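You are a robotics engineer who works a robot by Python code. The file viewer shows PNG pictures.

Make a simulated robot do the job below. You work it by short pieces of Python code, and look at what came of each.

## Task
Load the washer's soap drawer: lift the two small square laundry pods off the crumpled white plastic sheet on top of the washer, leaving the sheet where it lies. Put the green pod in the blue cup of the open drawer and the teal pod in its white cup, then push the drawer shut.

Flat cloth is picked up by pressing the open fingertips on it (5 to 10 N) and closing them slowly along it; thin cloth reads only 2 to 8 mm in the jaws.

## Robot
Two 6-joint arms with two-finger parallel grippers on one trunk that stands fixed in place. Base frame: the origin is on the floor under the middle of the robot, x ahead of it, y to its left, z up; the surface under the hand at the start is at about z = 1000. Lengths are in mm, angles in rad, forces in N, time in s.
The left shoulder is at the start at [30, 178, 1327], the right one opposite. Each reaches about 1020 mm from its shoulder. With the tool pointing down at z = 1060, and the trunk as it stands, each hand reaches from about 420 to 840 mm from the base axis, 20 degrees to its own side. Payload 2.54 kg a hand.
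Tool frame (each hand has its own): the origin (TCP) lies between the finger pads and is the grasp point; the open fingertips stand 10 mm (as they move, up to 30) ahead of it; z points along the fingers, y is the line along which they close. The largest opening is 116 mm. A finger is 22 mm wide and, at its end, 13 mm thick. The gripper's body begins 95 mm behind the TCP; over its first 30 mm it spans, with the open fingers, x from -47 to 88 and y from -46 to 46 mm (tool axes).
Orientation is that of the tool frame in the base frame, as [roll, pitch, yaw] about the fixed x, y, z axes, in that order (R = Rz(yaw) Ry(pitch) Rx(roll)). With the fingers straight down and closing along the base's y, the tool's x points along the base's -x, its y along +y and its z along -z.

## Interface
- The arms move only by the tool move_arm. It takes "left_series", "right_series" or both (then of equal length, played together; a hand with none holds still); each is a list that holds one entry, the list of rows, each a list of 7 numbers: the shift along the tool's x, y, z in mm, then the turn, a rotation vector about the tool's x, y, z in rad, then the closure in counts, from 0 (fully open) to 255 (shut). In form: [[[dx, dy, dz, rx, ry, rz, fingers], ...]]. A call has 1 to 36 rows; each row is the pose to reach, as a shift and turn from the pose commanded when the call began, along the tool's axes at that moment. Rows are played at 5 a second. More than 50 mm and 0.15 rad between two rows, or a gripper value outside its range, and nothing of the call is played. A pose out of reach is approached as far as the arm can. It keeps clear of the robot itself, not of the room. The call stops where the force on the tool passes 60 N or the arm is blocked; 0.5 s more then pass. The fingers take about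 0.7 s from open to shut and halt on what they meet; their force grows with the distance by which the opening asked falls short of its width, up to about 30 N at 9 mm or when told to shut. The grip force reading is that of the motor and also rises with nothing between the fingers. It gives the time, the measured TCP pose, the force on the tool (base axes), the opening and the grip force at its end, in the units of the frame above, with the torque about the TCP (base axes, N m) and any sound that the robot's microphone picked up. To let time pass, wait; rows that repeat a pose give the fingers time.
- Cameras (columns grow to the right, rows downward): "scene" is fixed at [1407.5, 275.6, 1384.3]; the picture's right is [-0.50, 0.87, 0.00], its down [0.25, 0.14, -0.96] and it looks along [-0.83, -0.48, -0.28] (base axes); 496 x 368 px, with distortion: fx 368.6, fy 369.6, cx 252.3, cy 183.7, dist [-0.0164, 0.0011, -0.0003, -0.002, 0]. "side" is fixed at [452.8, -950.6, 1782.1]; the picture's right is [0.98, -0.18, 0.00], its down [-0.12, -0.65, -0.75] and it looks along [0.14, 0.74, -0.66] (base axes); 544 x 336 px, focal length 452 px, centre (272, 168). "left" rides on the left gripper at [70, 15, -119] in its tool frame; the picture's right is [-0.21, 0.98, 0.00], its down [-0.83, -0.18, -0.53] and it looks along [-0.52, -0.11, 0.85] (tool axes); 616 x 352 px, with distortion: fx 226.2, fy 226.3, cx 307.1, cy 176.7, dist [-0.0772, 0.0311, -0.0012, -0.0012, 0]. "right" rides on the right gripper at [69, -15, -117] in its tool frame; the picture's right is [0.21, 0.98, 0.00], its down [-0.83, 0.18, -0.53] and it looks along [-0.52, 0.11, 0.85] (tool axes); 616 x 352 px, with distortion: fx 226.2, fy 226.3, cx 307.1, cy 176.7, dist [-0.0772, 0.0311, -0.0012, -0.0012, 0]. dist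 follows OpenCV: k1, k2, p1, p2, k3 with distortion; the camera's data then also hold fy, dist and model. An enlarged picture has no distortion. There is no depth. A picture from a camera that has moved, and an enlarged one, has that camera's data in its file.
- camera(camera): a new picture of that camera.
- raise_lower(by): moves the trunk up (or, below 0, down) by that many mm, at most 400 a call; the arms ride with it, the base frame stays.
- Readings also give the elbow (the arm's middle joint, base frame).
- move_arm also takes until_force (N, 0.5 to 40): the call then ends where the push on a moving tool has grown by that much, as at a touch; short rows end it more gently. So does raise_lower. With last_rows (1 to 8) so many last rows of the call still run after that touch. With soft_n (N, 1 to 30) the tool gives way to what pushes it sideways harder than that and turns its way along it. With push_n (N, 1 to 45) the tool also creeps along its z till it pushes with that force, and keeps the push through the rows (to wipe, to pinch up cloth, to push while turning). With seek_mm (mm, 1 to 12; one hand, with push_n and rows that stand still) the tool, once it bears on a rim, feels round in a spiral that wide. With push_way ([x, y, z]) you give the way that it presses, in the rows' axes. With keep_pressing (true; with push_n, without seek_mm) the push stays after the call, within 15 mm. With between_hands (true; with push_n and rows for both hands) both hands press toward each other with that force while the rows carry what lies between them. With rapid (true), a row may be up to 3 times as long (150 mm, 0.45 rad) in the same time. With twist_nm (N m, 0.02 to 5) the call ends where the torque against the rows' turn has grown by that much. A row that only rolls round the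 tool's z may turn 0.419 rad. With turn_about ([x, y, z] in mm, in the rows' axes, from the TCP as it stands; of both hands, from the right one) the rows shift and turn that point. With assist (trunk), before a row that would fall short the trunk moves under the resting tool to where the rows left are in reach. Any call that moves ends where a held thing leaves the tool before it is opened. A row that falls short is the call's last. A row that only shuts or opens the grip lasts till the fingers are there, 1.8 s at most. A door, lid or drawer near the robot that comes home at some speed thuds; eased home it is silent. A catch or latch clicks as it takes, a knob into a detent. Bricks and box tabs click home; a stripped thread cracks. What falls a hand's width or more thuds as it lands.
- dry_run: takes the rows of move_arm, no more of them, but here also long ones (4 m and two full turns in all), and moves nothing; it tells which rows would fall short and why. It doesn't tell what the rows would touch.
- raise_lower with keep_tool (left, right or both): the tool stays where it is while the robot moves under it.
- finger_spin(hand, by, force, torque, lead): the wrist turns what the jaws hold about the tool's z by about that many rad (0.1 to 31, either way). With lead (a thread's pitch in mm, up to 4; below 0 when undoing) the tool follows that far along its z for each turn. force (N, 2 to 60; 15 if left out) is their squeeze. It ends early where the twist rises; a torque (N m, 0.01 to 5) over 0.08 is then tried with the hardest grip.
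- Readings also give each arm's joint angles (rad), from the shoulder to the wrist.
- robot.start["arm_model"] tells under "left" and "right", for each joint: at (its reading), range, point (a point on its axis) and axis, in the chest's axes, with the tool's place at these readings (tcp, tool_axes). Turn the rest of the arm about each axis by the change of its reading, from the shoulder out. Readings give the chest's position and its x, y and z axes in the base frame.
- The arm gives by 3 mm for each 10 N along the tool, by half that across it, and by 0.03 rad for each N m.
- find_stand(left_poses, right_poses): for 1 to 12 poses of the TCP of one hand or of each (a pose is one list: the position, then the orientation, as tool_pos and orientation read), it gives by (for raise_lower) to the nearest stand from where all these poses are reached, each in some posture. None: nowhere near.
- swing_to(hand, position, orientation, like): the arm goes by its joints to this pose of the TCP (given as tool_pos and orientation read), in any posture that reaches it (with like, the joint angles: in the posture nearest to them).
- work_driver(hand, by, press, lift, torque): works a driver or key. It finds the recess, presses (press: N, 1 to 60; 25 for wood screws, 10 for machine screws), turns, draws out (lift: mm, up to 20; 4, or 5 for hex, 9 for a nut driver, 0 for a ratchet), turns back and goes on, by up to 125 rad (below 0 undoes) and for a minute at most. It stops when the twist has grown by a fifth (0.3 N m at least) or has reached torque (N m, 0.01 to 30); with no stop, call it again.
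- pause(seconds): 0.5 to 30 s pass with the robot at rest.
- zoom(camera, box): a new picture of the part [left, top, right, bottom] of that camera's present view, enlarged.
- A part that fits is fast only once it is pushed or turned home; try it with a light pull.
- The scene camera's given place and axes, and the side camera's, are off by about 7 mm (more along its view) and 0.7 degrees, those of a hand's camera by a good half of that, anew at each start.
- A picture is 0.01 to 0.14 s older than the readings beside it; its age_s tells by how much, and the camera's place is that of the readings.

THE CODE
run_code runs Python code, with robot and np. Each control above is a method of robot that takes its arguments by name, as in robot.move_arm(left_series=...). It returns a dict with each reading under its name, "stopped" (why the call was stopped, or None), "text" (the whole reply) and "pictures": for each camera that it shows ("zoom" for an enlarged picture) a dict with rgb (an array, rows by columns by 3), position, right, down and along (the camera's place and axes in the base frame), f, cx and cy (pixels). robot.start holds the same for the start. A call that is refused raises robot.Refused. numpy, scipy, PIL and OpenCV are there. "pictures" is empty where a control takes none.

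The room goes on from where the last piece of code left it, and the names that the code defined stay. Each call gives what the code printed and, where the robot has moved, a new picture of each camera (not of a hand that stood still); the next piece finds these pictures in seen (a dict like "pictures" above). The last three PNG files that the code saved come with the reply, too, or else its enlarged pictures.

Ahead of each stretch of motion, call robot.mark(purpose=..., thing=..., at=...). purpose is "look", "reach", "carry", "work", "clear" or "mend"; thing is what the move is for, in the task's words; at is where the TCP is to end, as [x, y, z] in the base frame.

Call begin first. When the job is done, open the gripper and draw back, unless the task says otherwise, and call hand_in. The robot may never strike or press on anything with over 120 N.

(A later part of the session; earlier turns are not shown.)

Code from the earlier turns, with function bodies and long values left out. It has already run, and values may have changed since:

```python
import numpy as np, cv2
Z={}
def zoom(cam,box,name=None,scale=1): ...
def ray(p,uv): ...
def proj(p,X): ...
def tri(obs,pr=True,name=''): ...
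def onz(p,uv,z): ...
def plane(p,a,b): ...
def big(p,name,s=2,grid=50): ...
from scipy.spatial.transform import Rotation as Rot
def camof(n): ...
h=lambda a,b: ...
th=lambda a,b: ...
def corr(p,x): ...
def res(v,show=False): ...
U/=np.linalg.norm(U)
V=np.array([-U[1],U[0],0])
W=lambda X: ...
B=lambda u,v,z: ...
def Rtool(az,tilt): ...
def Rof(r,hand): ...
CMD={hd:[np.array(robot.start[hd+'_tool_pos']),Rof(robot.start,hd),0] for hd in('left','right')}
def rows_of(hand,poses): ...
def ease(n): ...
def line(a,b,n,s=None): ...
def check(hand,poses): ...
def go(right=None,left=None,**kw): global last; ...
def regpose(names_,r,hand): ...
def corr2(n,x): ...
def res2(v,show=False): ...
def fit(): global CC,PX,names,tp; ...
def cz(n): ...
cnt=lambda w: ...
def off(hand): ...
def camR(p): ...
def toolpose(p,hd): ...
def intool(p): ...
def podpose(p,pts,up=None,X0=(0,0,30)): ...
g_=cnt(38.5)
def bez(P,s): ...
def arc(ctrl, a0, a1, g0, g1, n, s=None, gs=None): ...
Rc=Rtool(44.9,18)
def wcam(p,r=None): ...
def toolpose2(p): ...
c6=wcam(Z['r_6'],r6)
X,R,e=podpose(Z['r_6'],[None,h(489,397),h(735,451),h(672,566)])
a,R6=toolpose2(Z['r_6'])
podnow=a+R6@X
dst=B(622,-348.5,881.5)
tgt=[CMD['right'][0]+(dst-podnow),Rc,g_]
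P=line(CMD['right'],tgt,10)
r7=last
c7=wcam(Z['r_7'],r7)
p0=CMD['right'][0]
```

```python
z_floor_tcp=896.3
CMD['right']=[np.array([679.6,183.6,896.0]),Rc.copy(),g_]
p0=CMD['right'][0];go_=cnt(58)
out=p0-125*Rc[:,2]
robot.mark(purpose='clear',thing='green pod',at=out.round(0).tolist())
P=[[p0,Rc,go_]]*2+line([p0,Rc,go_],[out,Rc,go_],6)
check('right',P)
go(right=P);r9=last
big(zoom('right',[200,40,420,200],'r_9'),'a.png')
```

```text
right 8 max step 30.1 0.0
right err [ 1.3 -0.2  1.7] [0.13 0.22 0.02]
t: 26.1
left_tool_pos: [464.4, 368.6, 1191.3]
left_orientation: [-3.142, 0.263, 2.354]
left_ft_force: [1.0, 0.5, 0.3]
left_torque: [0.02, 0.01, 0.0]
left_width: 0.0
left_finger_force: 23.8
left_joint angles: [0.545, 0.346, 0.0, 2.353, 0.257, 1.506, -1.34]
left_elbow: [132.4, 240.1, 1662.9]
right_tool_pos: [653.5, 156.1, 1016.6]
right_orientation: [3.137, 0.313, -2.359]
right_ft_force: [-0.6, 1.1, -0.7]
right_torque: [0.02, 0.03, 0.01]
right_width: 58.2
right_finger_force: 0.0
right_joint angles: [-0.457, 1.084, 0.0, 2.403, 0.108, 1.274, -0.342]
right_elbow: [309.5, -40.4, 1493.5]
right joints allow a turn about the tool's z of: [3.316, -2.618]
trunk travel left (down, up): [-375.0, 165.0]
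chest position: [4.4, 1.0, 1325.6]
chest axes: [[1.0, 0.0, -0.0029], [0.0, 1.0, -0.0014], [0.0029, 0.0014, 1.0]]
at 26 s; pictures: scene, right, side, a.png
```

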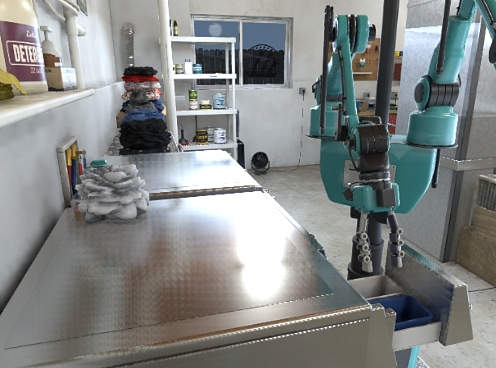

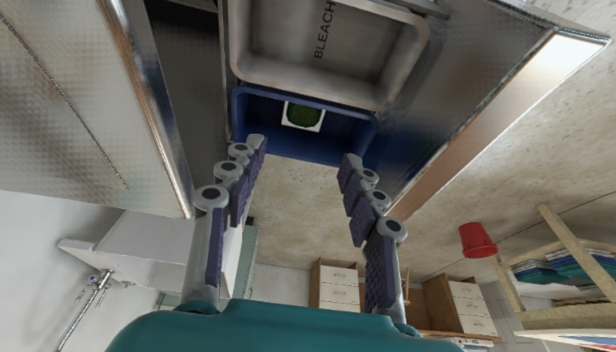

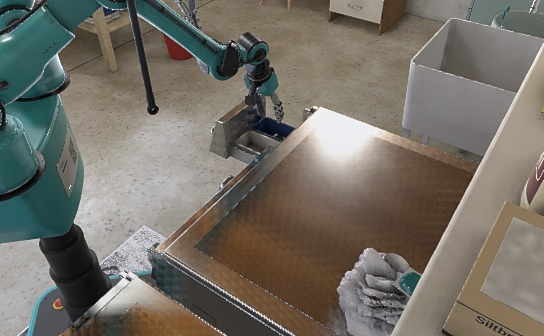

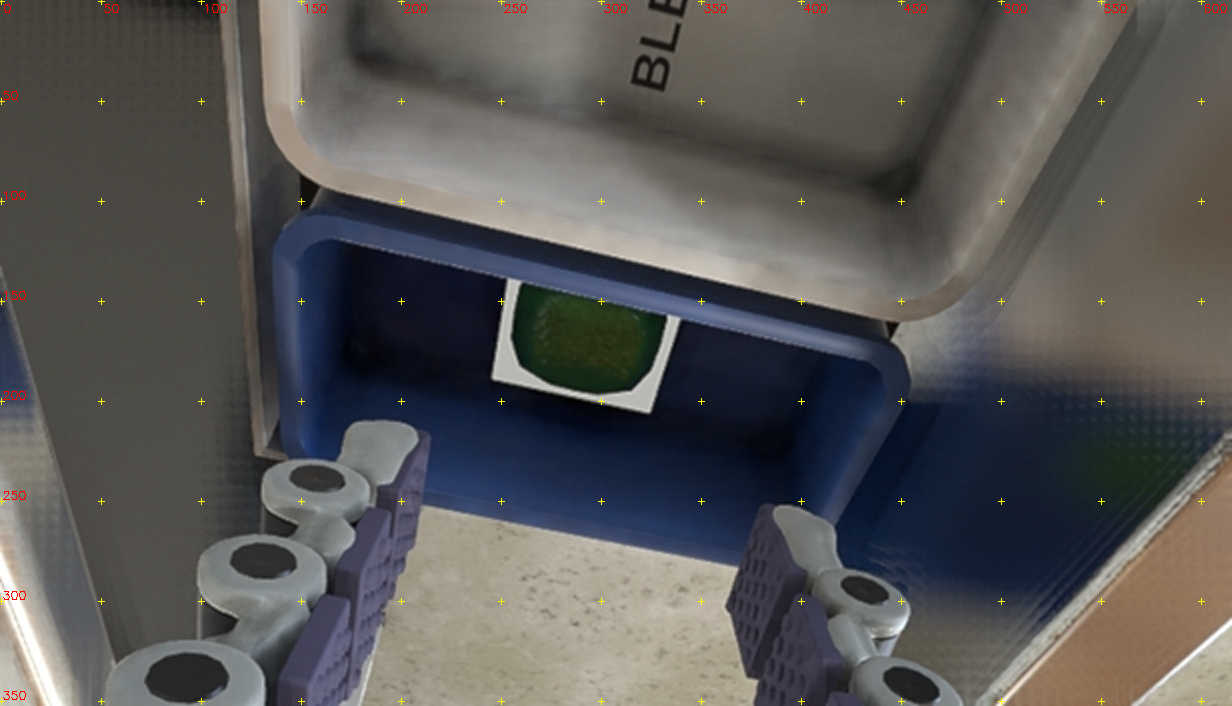

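```python
T2=np.array([762.1,-578.9,1152.2])
Rt=Rtool(-57.3,30)
pre_t=T2-(30+55)*Rt[:,2]
p0=CMD['right'][0]
P=arc([p0,p0-200*Rc[:,2]+B(0,-20,0),pre_t+[-70,170,30],pre_t],(44.9,18),(-57.3,30),go_,go_,27)
check('right',P)
# clearance of the hand's corners to the shelf edge (V=-963, z above 1325)
box=np.array([[x,y,z] for x in(-72,) for y in(-35,35) for z in(-110,-175)]+[[x,y,z] for x in(-50,) for y in(-50,50) for z in(-95,-290)])
for p,R,_ in P[-8:]+[[T2-30*Rt[:,2],Rt,0]]:
    w=np.array([W(p+R@b) for b in box]);print(W(p+30*R[:,2]),w[:,1].min())
d=robot.dry_run(right_series=[rows_of('right',P)])['text'];print(d)
```

```text
right 27 max step 43.3 0.107
[ 201.4 -806.8 1207.5] -803.6
[ 183.7 -834.  1207.5] -832.1
[ 168.7 -858.4 1206.7] -857.7
[ 156.7 -879.6 1205.2] -879.5
[ 147.9 -897.  1203.4] -896.9
[ 141.8 -910.  1201.6] -910.0
[ 138.2 -918.3 1200.3] -918.2
[ 137.  -921.1 1199.8] -921.0
[ 131.2 -948.  1152.2] -947.9
every row is in reach
at 26 s; pictures: scene, side
```

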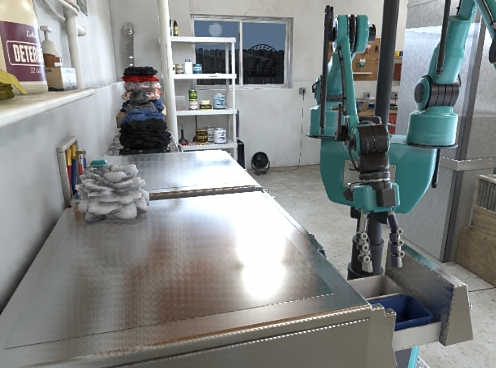

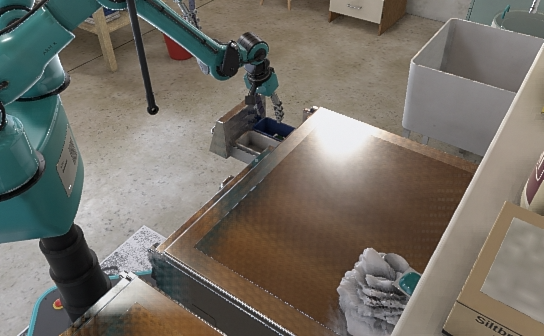

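```python
robot.mark(purpose='reach',thing='teal pod',at=pre_t.round(0).tolist())
go(right=P);r10=last
big(zoom('right',[230,95,380,200],'r_10'),'a.png')
big(zoom('side',[330,170,450,300],'si_10'),'b.png')
big(zoom('scene',[50,50,200,190],'sc_10'),'c.png')
```

```text
right err [2.3 1.  2. ] [-0.29  0.09  0.12]
t: 32.5
left_tool_pos: [465.7, 368.2, 1190.2]
left_orientation: [-3.142, 0.261, 2.354]
left_ft_force: [0.0, -0.3, 0.0]
left_torque: [0.0, 0.0, -0.04]
left_width: 0.0
left_finger_force: 24.1
left_joint angles: [0.546, 0.346, 0.0, 2.353, 0.257, 1.506, -1.342]
left_elbow: [132.4, 240.1, 1662.9]
right_tool_pos: [741.4, -542.1, 1227.8]
right_orientation: [-3.137, 0.527, 2.146]
right_ft_force: [-0.6, 0.9, 0.4]
right_torque: [0.03, 0.0, 0.04]
right_width: 58.2
right_finger_force: 0.0
right_joint angles: [0.387, 0.918, 0.0, 1.878, -0.325, 1.147, 0.681]
right_elbow: [289.2, -285.8, 1544.1]
right joints allow a turn about the tool's z of: [2.269, -3.665]
trunk travel left (down, up): [-375.0, 165.0]
chest position: [4.8, -0.2, 1326.2]
chest axes: [[1.0, 0.0, -0.0031], [0.0, 1.0, 0.0002], [0.0031, -0.0002, 1.0]]
at 33 s; pictures: scene, right, side, a.png, b.png, c.png
```

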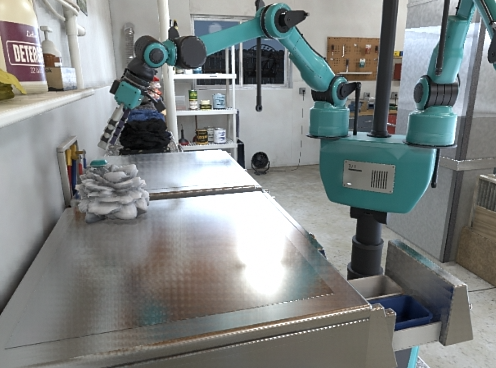

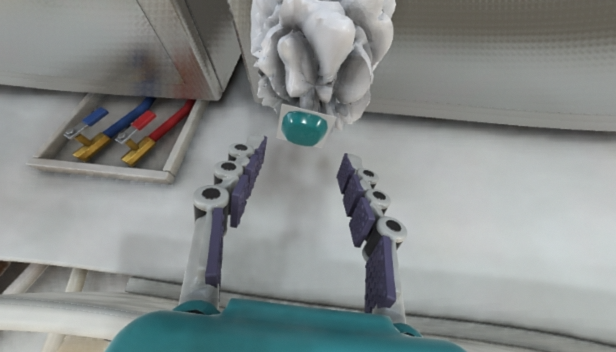

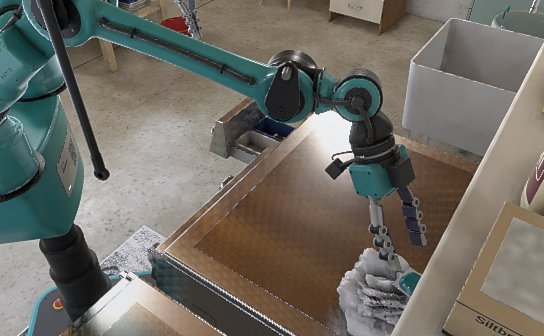

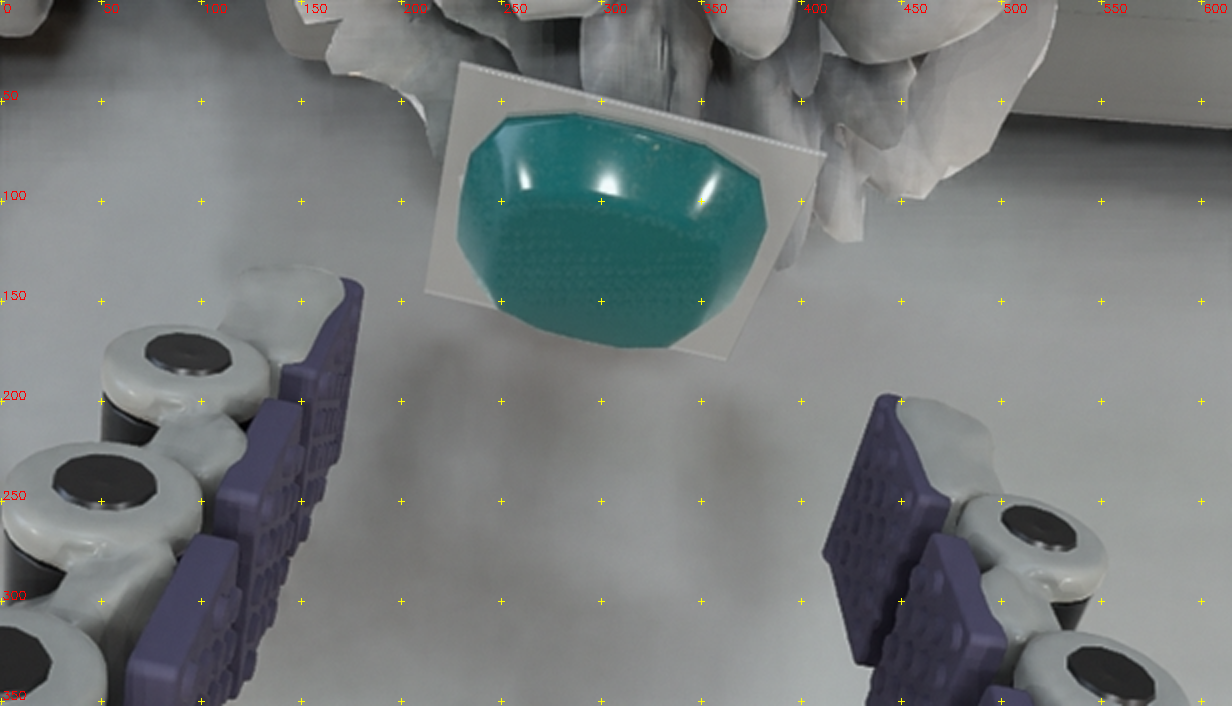

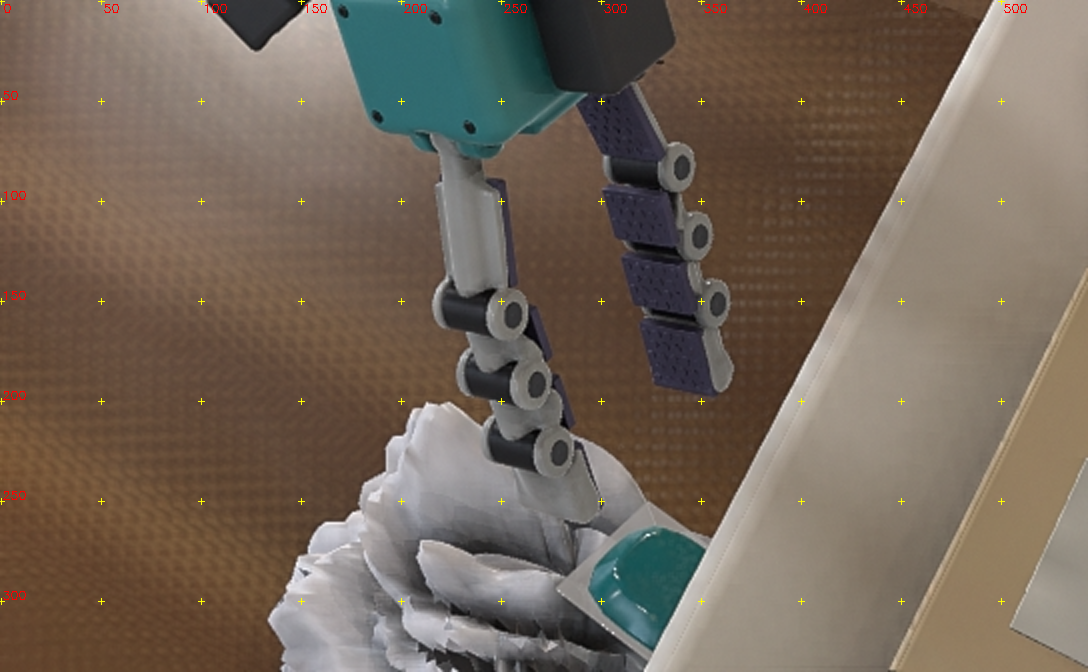

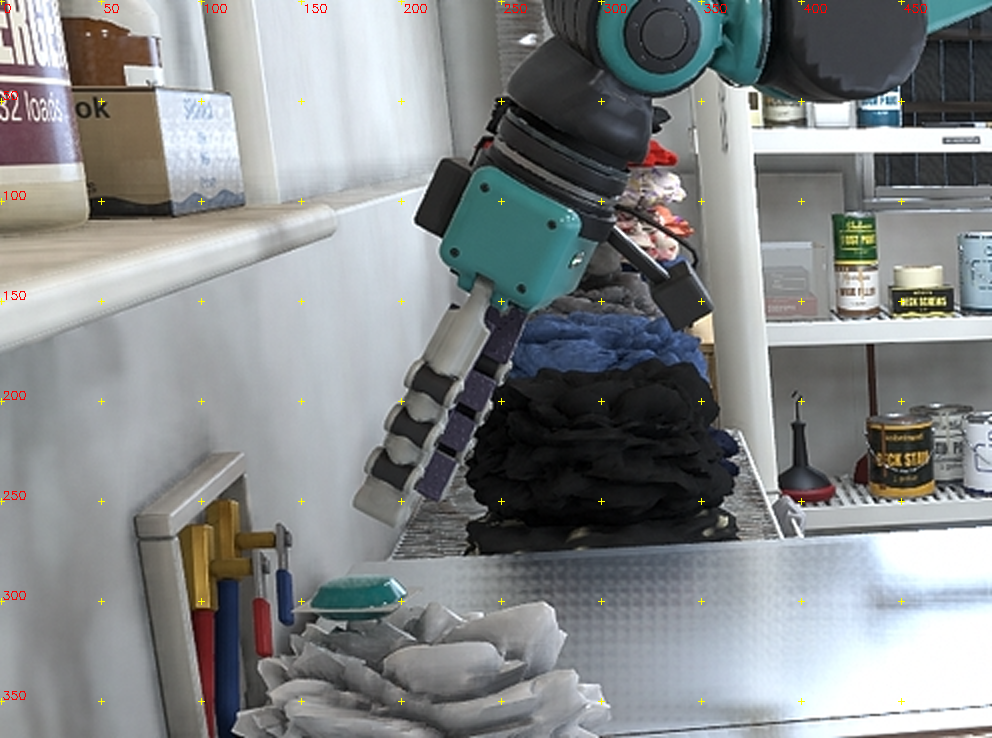

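```python
a,R10=toolpose2(Z['r_10'])
X,R,e=podpose(Z['r_10'],[h(*q) for q in[(424,291),(460,61),(827,153),(726,360)]],up=R10[2],X0=(0,0,85));print(X.round(1),np.degrees(Rot.from_matrix(R).as_rotvec()).round(1),round(e,1),a+R10@X)
sh=X-np.array([-1.0,0,29.8])
tgt=[CMD['right'][0]+Rt@sh,Rt,cnt(56)]
if abs(sh[0])<8 and abs(sh[1])<8 and 45<sh[2]<65 and e<2:
    P=line(CMD['right'],tgt,7);check('right',P)
    robot.mark(purpose='reach',thing='teal pod',at=tgt[0].round(0).tolist())
    go(right=P,until_force=4);r11=last
    big(zoom('right',[230,125,380,230],'r_11'),'a.png')
    big(zoom('scene',[65,135,135,190],'sc_11'),'c.png')
```

```text
[ 2.8 -0.6 87. ] [-0.  30.1  1. ] 0.3 [ 762.33164963 -577.6285318  1150.35567768]
right 7 max step 12.2 0.0
right err [ 0.7 -0.6  2.4] [-0.02 -0.11  0.25]
t: 35.5
left_tool_pos: [465.7, 368.1, 1190.3]
left_orientation: [-3.142, 0.261, 2.354]
left_ft_force: [-0.9, -0.1, 0.1]
left_torque: [0.02, -0.03, 0.0]
left_width: 0.0
left_finger_force: 24.1
left_joint angles: [0.546, 0.346, 0.0, 2.353, 0.257, 1.506, -1.342]
left_elbow: [132.4, 240.1, 1662.9]
right_tool_pos: [752.9, -565.3, 1176.8]
right_orientation: [3.14, 0.525, 2.145]
right_ft_force: [0.3, 0.1, 3.0]
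right_torque: [-0.06, 0.03, 0.05]
right_width: 56.7
right_finger_force: 0.2
right_joint angles: [0.408, 1.044, 0.0, 1.925, -0.311, 1.138, 0.66]
right_elbow: [312.0, -300.0, 1506.4]
right joints allow a turn about the tool's z of: [2.269, -3.665]
trunk travel left (down, up): [-375.0, 165.0]
chest position: [4.8, -0.3, 1326.2]
chest axes: [[1.0, 0.0, -0.0032], [0.0, 1.0, 0.0003], [0.0032, -0.0003, 1.0]]
at 35 s; pictures: scene, right, side, a.png, c.png
```

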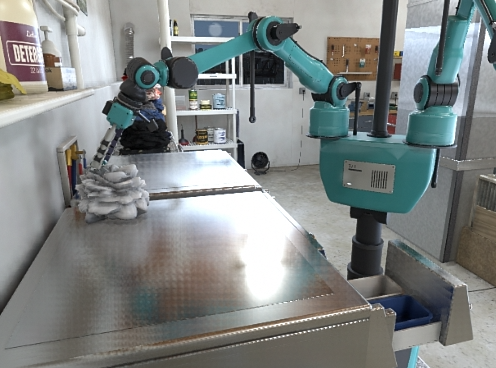

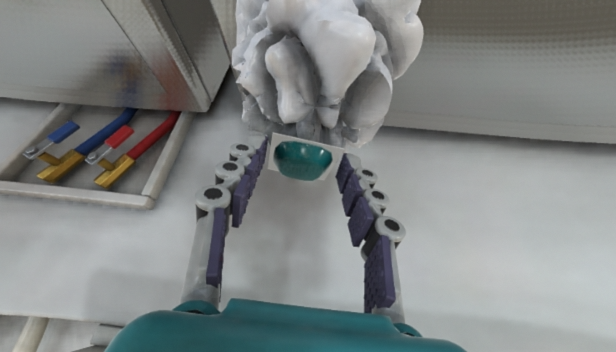

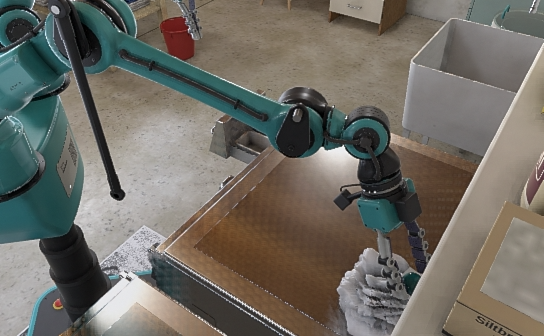

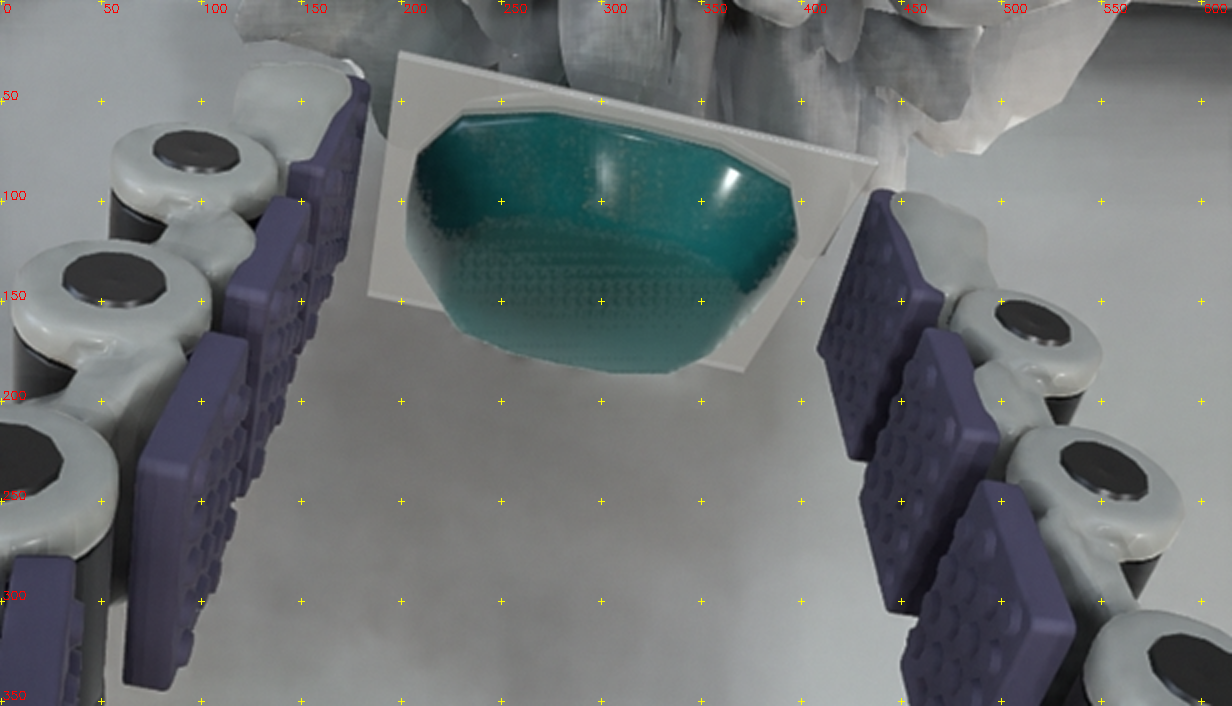

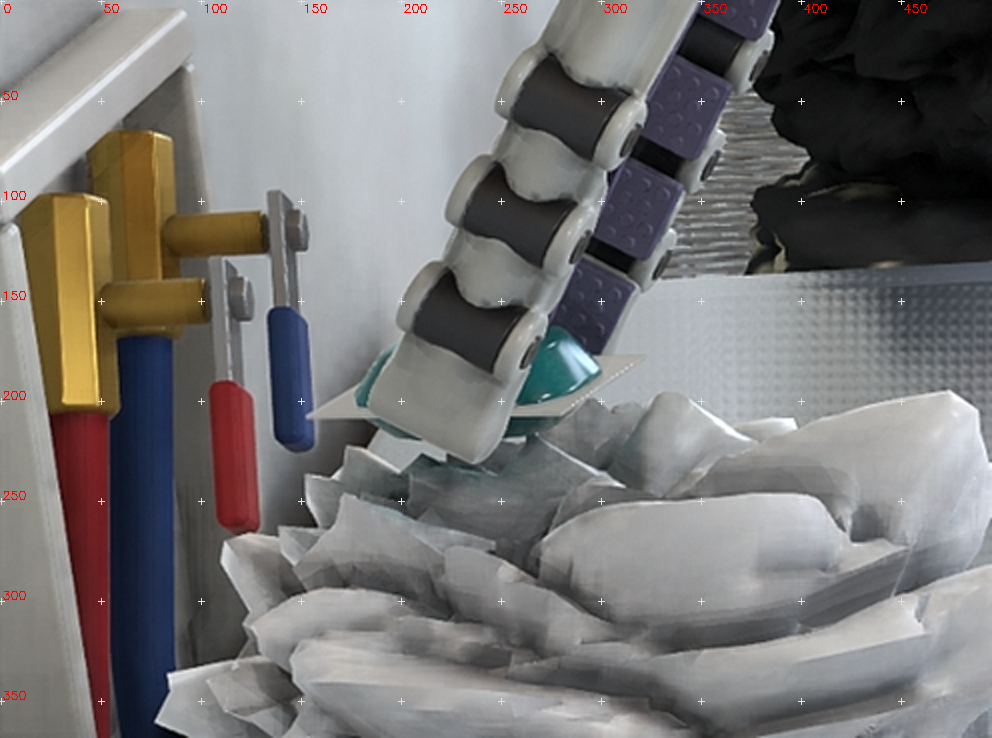

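```python
X,R,e=podpose(Z['r_11'],[h(*q) for q in[(368,295),(399,51),(879,162),(744,372)]],up=Rt[2]);print(X.round(1),np.degrees(Rot.from_matrix(R).as_rotvec()).round(1),round(e,1))
pp=CMD['right'][0]+[0,0,0.9]
go(right=[[pp,Rt,cnt(52)],[pp,Rt,cnt(45)],[pp,Rt,g_],[pp,Rt,g_]])
big(zoom('right',[230,125,380,230],'r_12'),'a.png')
big(zoom('scene',[65,135,135,190],'sc_12'),'c.png')
```

```text
[-1.7 -0.7 29.9] [ 0.2 30.   0.9] 0.7
right err [2.2 0.4 1.3] [-0.04  0.01  0.01]
t: 36.6
left_tool_pos: [465.5, 368.4, 1190.2]
left_orientation: [-3.142, 0.261, 2.354]
left_ft_force: [0.1, 0.3, 0.8]
left_mean force: [0.1, 0.25, -0.07]
left_torque: [-0.01, -0.02, 0.0]
left_width: 0.0
left_finger_force: 24.5
left_joint angles: [0.546, 0.346, 0.0, 2.353, 0.257, 1.506, -1.342]
left_elbow: [132.4, 240.1, 1662.9]
right_tool_pos: [754.4, -564.3, 1176.6]
right_orientation: [-3.141, 0.524, 2.142]
right_ft_force: [0.1, 1.0, 3.0]
right_mean force: [-0.27, 0.93, 2.25]
right_torque: [-0.04, -0.05, 0.04]
right_width: 44.1
right_finger_force: 14.4
right_joint angles: [0.408, 1.044, 0.0, 1.922, -0.311, 1.14, 0.658]
right_elbow: [312.0, -300.0, 1506.4]
right joints allow a turn about the tool's z of: [2.269, -3.665]
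trunk travel left (down, up): [-375.0, 165.0]
chest position: [4.5, 0.0, 1326.2]
chest axes: [[1.0, 0.0, -0.0029], [0.0, 1.0, 0.0], [0.0029, 0.0, 1.0]]
at 37 s; pictures: scene, right, side, a.png, c.png
```

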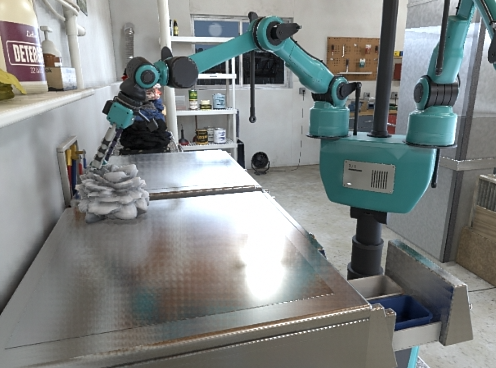

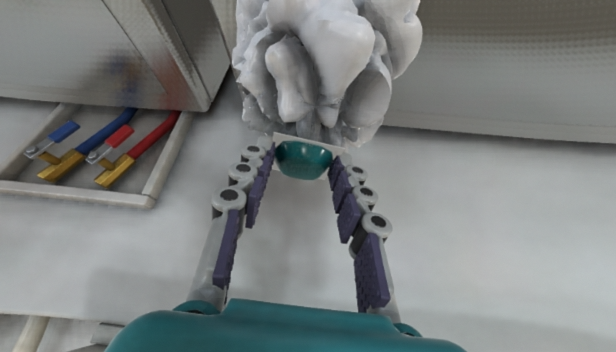

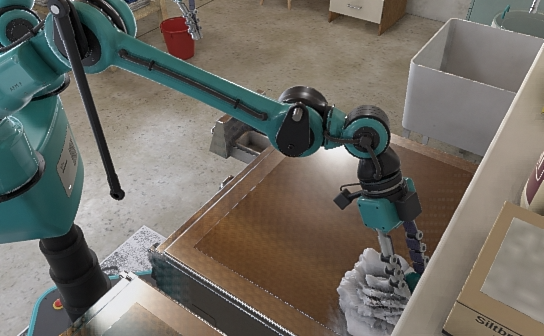

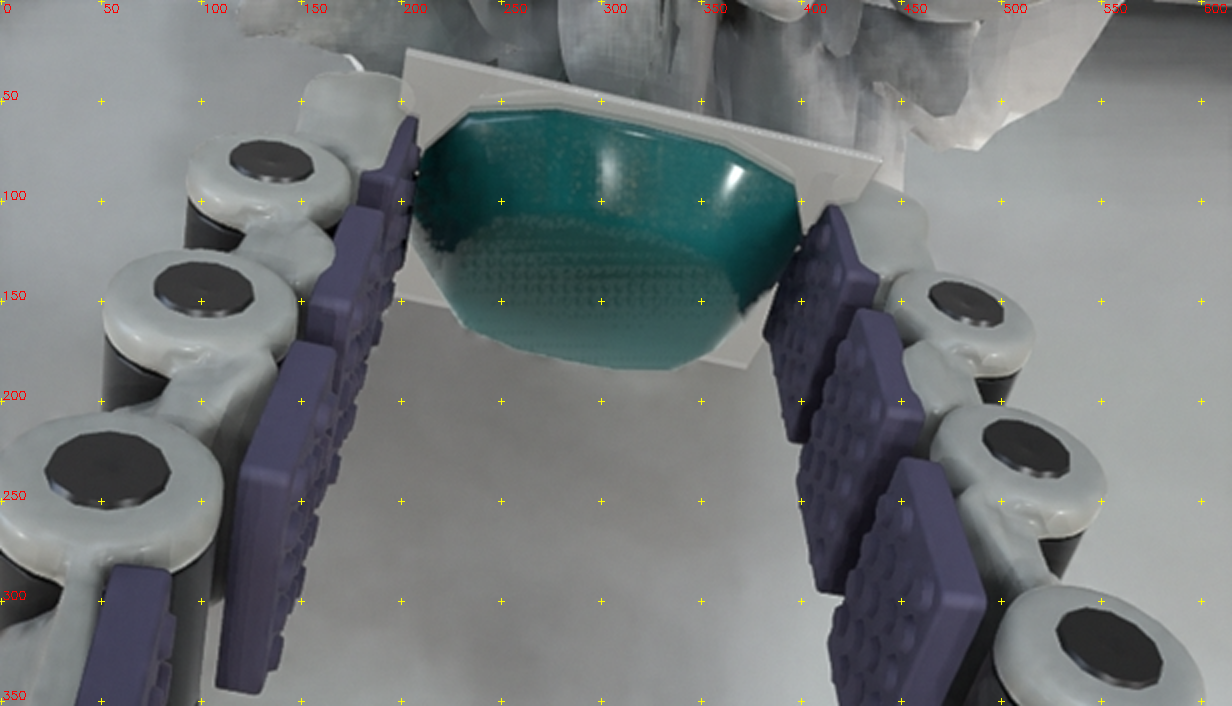

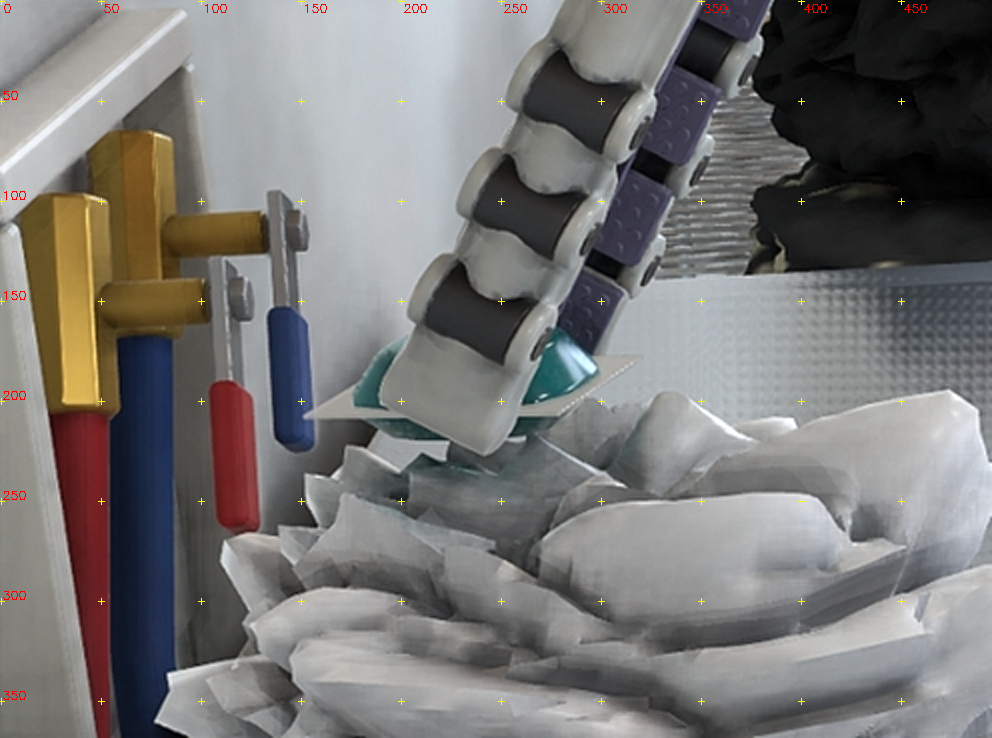

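```python
fin_w=np.array([679.6,183.6,896.0])-87.5*U+1.5*V
hov=fin_w-135*Rc[:,2]
p0=CMD['right'][0]
P=arc([p0,p0-190*Rt[:,2],hov-230*Rc[:,2]+B(0,-20,0),hov],(-57.3,30),(44.9,18),g_,g_,30)
# keep the lean fixed until the pod is off the heap
s=ease(30);kr=np.clip((s-0.05)/0.88,0,1)
for q,k in zip(P,kr):q[1]=Rtool(-57.3+102.2*k,30-12*k)
check('right',P)
for p,R,_ in P[:8]+P[18:]:
    w=np.array([W(p+R@b) for b in box]);print(W(p+30*R[:,2]),w[:,1].min())
d=robot.dry_run(right_series=[rows_of('right',P+[[fin_w,Rc,g_]])])['text'];print(d)
if 'every row' in d:
    robot.mark(purpose='carry',thing='teal pod',at=hov.round(0).tolist())
    go(right=P);r13=last
    big(zoom('right',[170,20,450,220],'r_13'),'a.png')
    big(zoom('scene',[65,135,165,230],'sc_13'),'c.png')
```

```text
right 30 max step 39.7 0.102
[ 131.4 -944.4 1151.5] -944.3
[ 132.4 -940.4 1157.8] -940.3
[ 134.5 -933.2 1167.3] -933.1
[ 138.2 -922.2 1178.9] -922.1
[ 144.6 -907.1 1191. ] -906.2
[ 153.4 -887.9 1202.6] -885.9
[ 164.4 -865.  1212.7] -861.8
[ 177.5 -838.8 1220.8] -837.3
[ 383.  -479.  1161.8] -524.1
[ 401.  -451.5 1144.8] -499.0
[ 417.9 -426.8 1126.5] -475.9
[ 433.4 -405.3 1107.2] -455.3
[ 447.3 -387.3 1087.3] -437.7
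[ 459.4 -373.  1067.5] -423.4
[ 469.4 -362.3 1048.4] -412.4
[ 477.6 -355.5 1031.2] -405.5
[ 483.6 -351.4 1016.6] -401.4
[ 487.8 -349.3 1005.4] -399.3
[ 490.2 -348.4  998.3] -398.4
[ 491.1 -348.1  995.9] -398.1
every row is in reach
right err [ 0.8 -0.4  1.7] [-0.03 -0.1  -0.26]
t: 43.7
left_tool_pos: [465.1, 369.4, 1190.4]
left_orientation: [-3.142, 0.263, 2.354]
left_ft_force: [-0.2, -0.2, 0.1]
left_torque: [0.0, 0.01, -0.02]
left_width: 0.0
left_finger_force: 23.7
left_joint angles: [0.546, 0.346, 0.0, 2.353, 0.257, 1.506, -1.34]
left_elbow: [132.4, 240.1, 1662.9]
right_tool_pos: [587.8, 93.1, 1026.1]
right_orientation: [-3.14, 0.315, -2.362]
right_ft_force: [1.5, -0.7, -0.2]
right_torque: [-0.04, 0.03, 0.0]
right_width: 44.1
right_finger_force: 14.3
right_joint angles: [-0.41, 0.918, 0.0, 2.613, 0.115, 1.278, -0.387]
right_elbow: [287.6, -67.1, 1542.9]
right joints allow a turn about the tool's z of: [3.316, -2.618]
trunk travel left (down, up): [-375.0, 165.0]
chest position: [3.6, 1.5, 1325.5]
chest axes: [[1.0, 0.0, -0.0028], [0.0, 1.0, -0.0013], [0.0028, 0.0013, 1.0]]
at 44 s; pictures: scene, right, side, a.png, c.png
```

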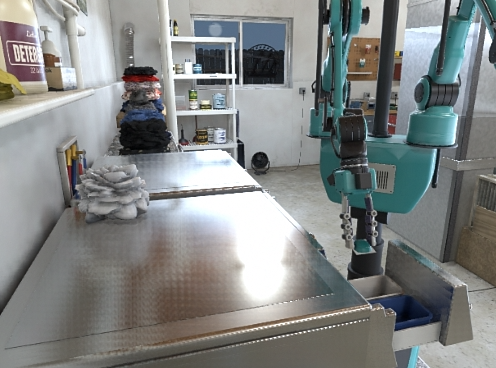

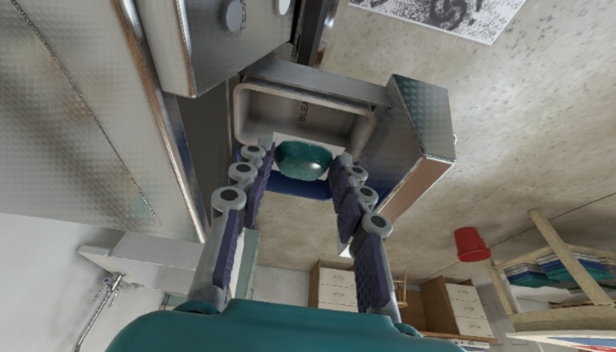

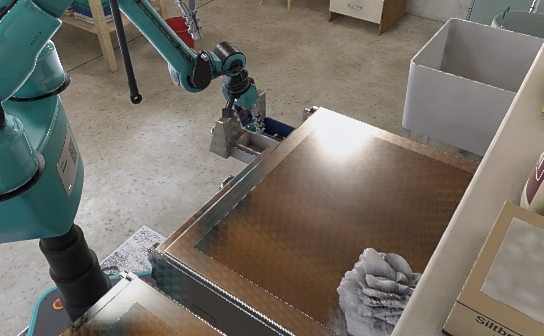

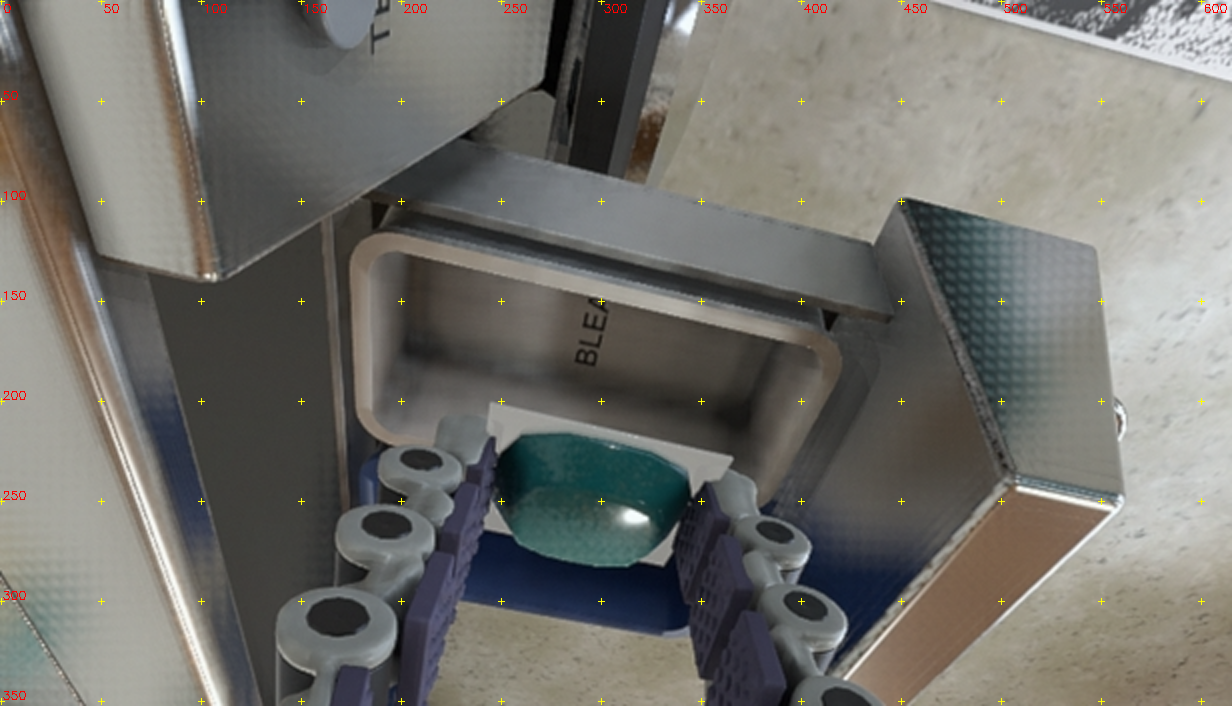

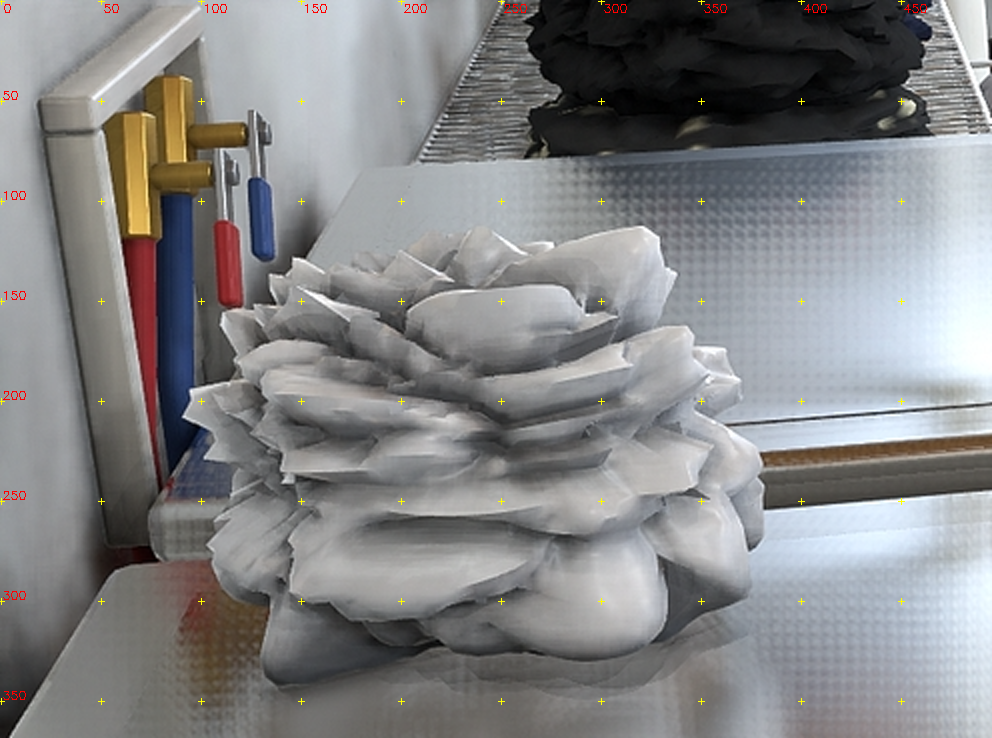

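```python
c13=wcam(Z['r_13'],r13)
for z in(905,910):
    print(z,[W(onz(c13,h(*q),z))[:2].tolist() for q in[(600,271),(600,289),(351,320),(369,320),(815,420),(797,410),(420,448)]])
print('panel corner',W(onz(c13,h(213,279),985)),W(onz(c13,h(545,88),852)))
X,R,e=podpose(Z['r_13'],[None,h(490,402),h(733,456),h(668,564)]);print(X.round(1),np.degrees(Rot.from_matrix(R).as_rotvec()).round(1))
print('pod at end',W(fin_w+Rc@X))
body=np.array([[x,y,z] for x in(-47,88) for y in(-46,46) for z in(-95,-125)])
print([W(fin_w+Rc@b).round(0).tolist() for b in body])
```

```text
905 [[491.1, -352.7], [496.9, -351.5], [528.0, -427.6], [526.4, -421.8], [527.0, -268.2], [524.6, -275.9], [578.3, -403.7]]
910 [[488.3, -353.0], [494.0, -351.7], [524.3, -426.1], [522.8, -420.4], [523.4, -270.4], [521.0, -278.0], [573.4, -402.8]]
panel corner [ 466.7 -430.1  985. ] [ 464.8 -379.8  852. ]
[-1.8  0.3 31.7] [-0.9 30.  -0.2]
pod at end [ 535.  -347.8  866.4]
[[539.0, -394.0, 1001.0], [530.0, -394.0, 1029.0], [539.0, -302.0, 1001.0], [530.0, -302.0, 1029.0], [410.0, -394.0, 959.0], [401.0, -394.0, 988.0], [410.0, -302.0, 959.0], [401.0, -302.0, 988.0]]
at 44 s; pictures: none, as the robot has not moved
```

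```python
fin=fin_w-1.5*U+np.array([0,0,1.0])
P=line(CMD['right'],[fin,Rc,g_],12);check('right',P)
robot.mark(purpose='carry',thing='teal pod',at=fin.round(0).tolist())
go(right=P);r14=last
big(zoom('right',[170,60,450,240],'r_14'),'a.png')
big(zoom('side',[205,90,305,170],'si_14'),'b.png')
```

```text
right 12 max step 16.5 0.0
right err [0.6 0.2 1.1] [ 0.06 -0.01 -0.22]
t: 46.5
left_tool_pos: [464.8, 369.4, 1190.6]
left_orientation: [-3.142, 0.263, 2.354]
left_ft_force: [-0.5, 0.4, -0.2]
left_torque: [-0.02, 0.01, 0.03]
left_width: 0.0
left_finger_force: 24.6
left_joint angles: [0.545, 0.344, 0.0, 2.353, 0.257, 1.506, -1.34]
left_elbow: [132.4, 240.1, 1662.9]
right_tool_pos: [616.1, 122.0, 898.1]
right_orientation: [3.141, 0.315, -2.362]
right_ft_force: [0.2, 0.6, 1.9]
right_torque: [0.1, -0.03, -0.03]
right_width: 44.1
right_finger_force: 13.8
right_joint angles: [-0.433, 1.285, 0.0, 2.686, 0.108, 1.272, -0.365]
right_elbow: [335.3, -36.5, 1427.3]
right joints allow a turn about the tool's z of: [3.316, -2.618]
trunk travel left (down, up): [-375.0, 165.0]
chest position: [3.4, 1.6, 1325.5]
chest axes: [[1.0, 0.0, -0.0027], [0.0, 1.0, -0.0014], [0.0027, 0.0014, 1.0]]
at 46 s; pictures: scene, right, side, a.png, b.png
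```

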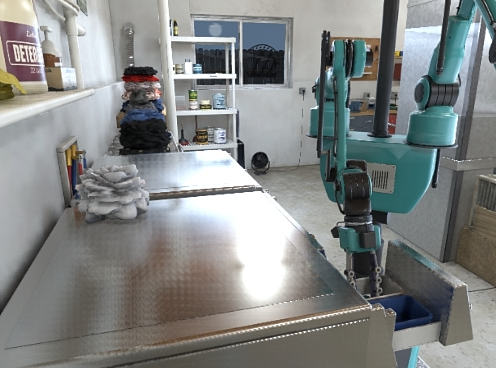

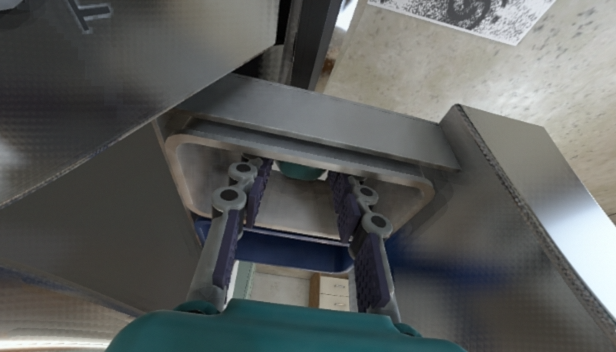

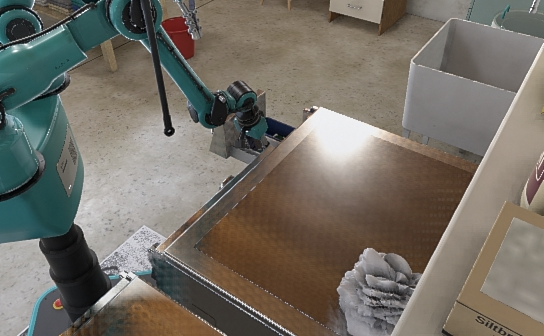

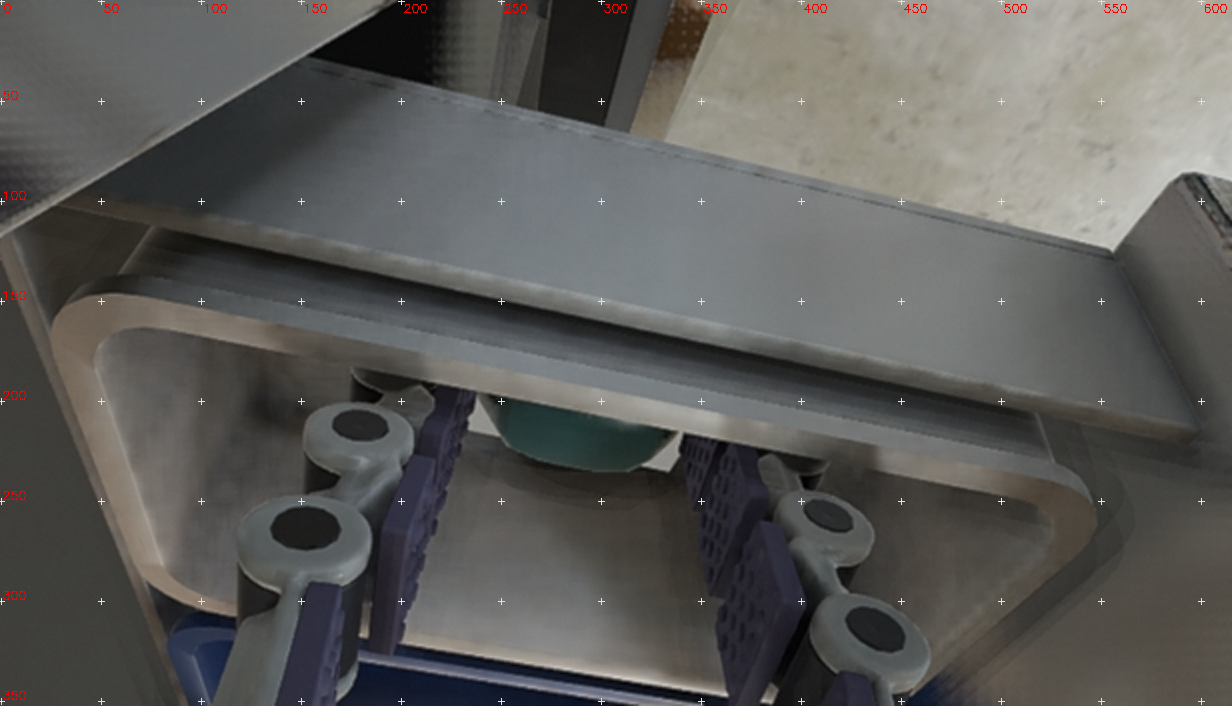

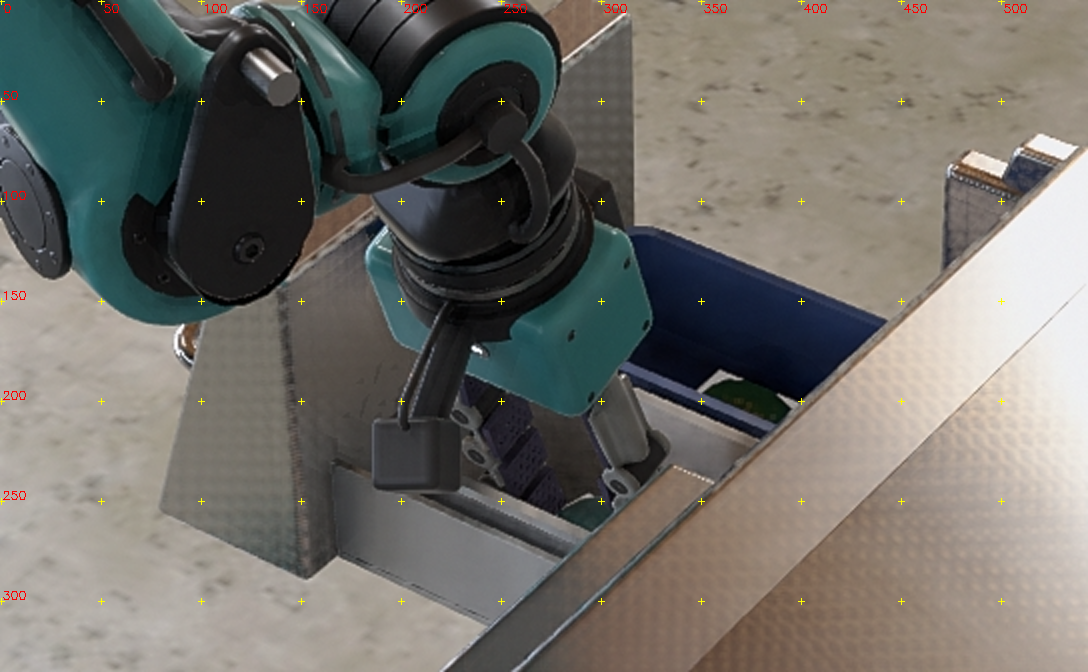

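```python
p0=CMD['right'][0]
out=p0-150*Rc[:,2]
robot.mark(purpose='clear',thing='teal pod',at=out.round(0).tolist())
P=[[p0,Rc,go_]]*2+line([p0,Rc,go_],[out,Rc,go_],7)
check('right',P)
go(right=P);r15=last
big(zoom('right',[190,40,470,230],'r_15'),'a.png')
big(zoom('left',[230,70,400,200],'l_15'),'b.png')
```

```text
right 9 max step 31.9 0.0
right err [0.1 0.5 0.7] [-0.11 -0.01  0.25]
t: 49.2
left_tool_pos: [465.2, 369.5, 1190.3]
left_orientation: [-3.142, 0.263, 2.354]
left_ft_force: [0.3, -0.9, 0.6]
left_torque: [0.0, -0.01, 0.02]
left_width: 0.0
left_finger_force: 24.3
left_joint angles: [0.546, 0.346, 0.0, 2.353, 0.257, 1.506, -1.34]
left_elbow: [132.4, 240.1, 1662.9]
right_tool_pos: [582.8, 89.6, 1040.4]
right_orientation: [-3.14, 0.313, -2.353]
right_ft_force: [-0.3, -0.1, -0.1]
right_torque: [-0.02, -0.03, -0.01]
right_width: 58.3
right_finger_force: 0.0
right_joint angles: [-0.405, 0.869, 0.0, 2.597, 0.119, 1.278, -0.398]
right_elbow: [278.5, -72.5, 1554.3]
right joints allow a turn about the tool's z of: [3.316, -2.618]
trunk travel left (down, up): [-375.0, 165.0]
chest position: [3.6, 1.5, 1325.4]
chest axes: [[1.0, 0.0, -0.0028], [0.0, 1.0, -0.0013], [0.0028, 0.0013, 1.0]]
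at 49 s; pictures: scene, right, side, a.png, b.png
```

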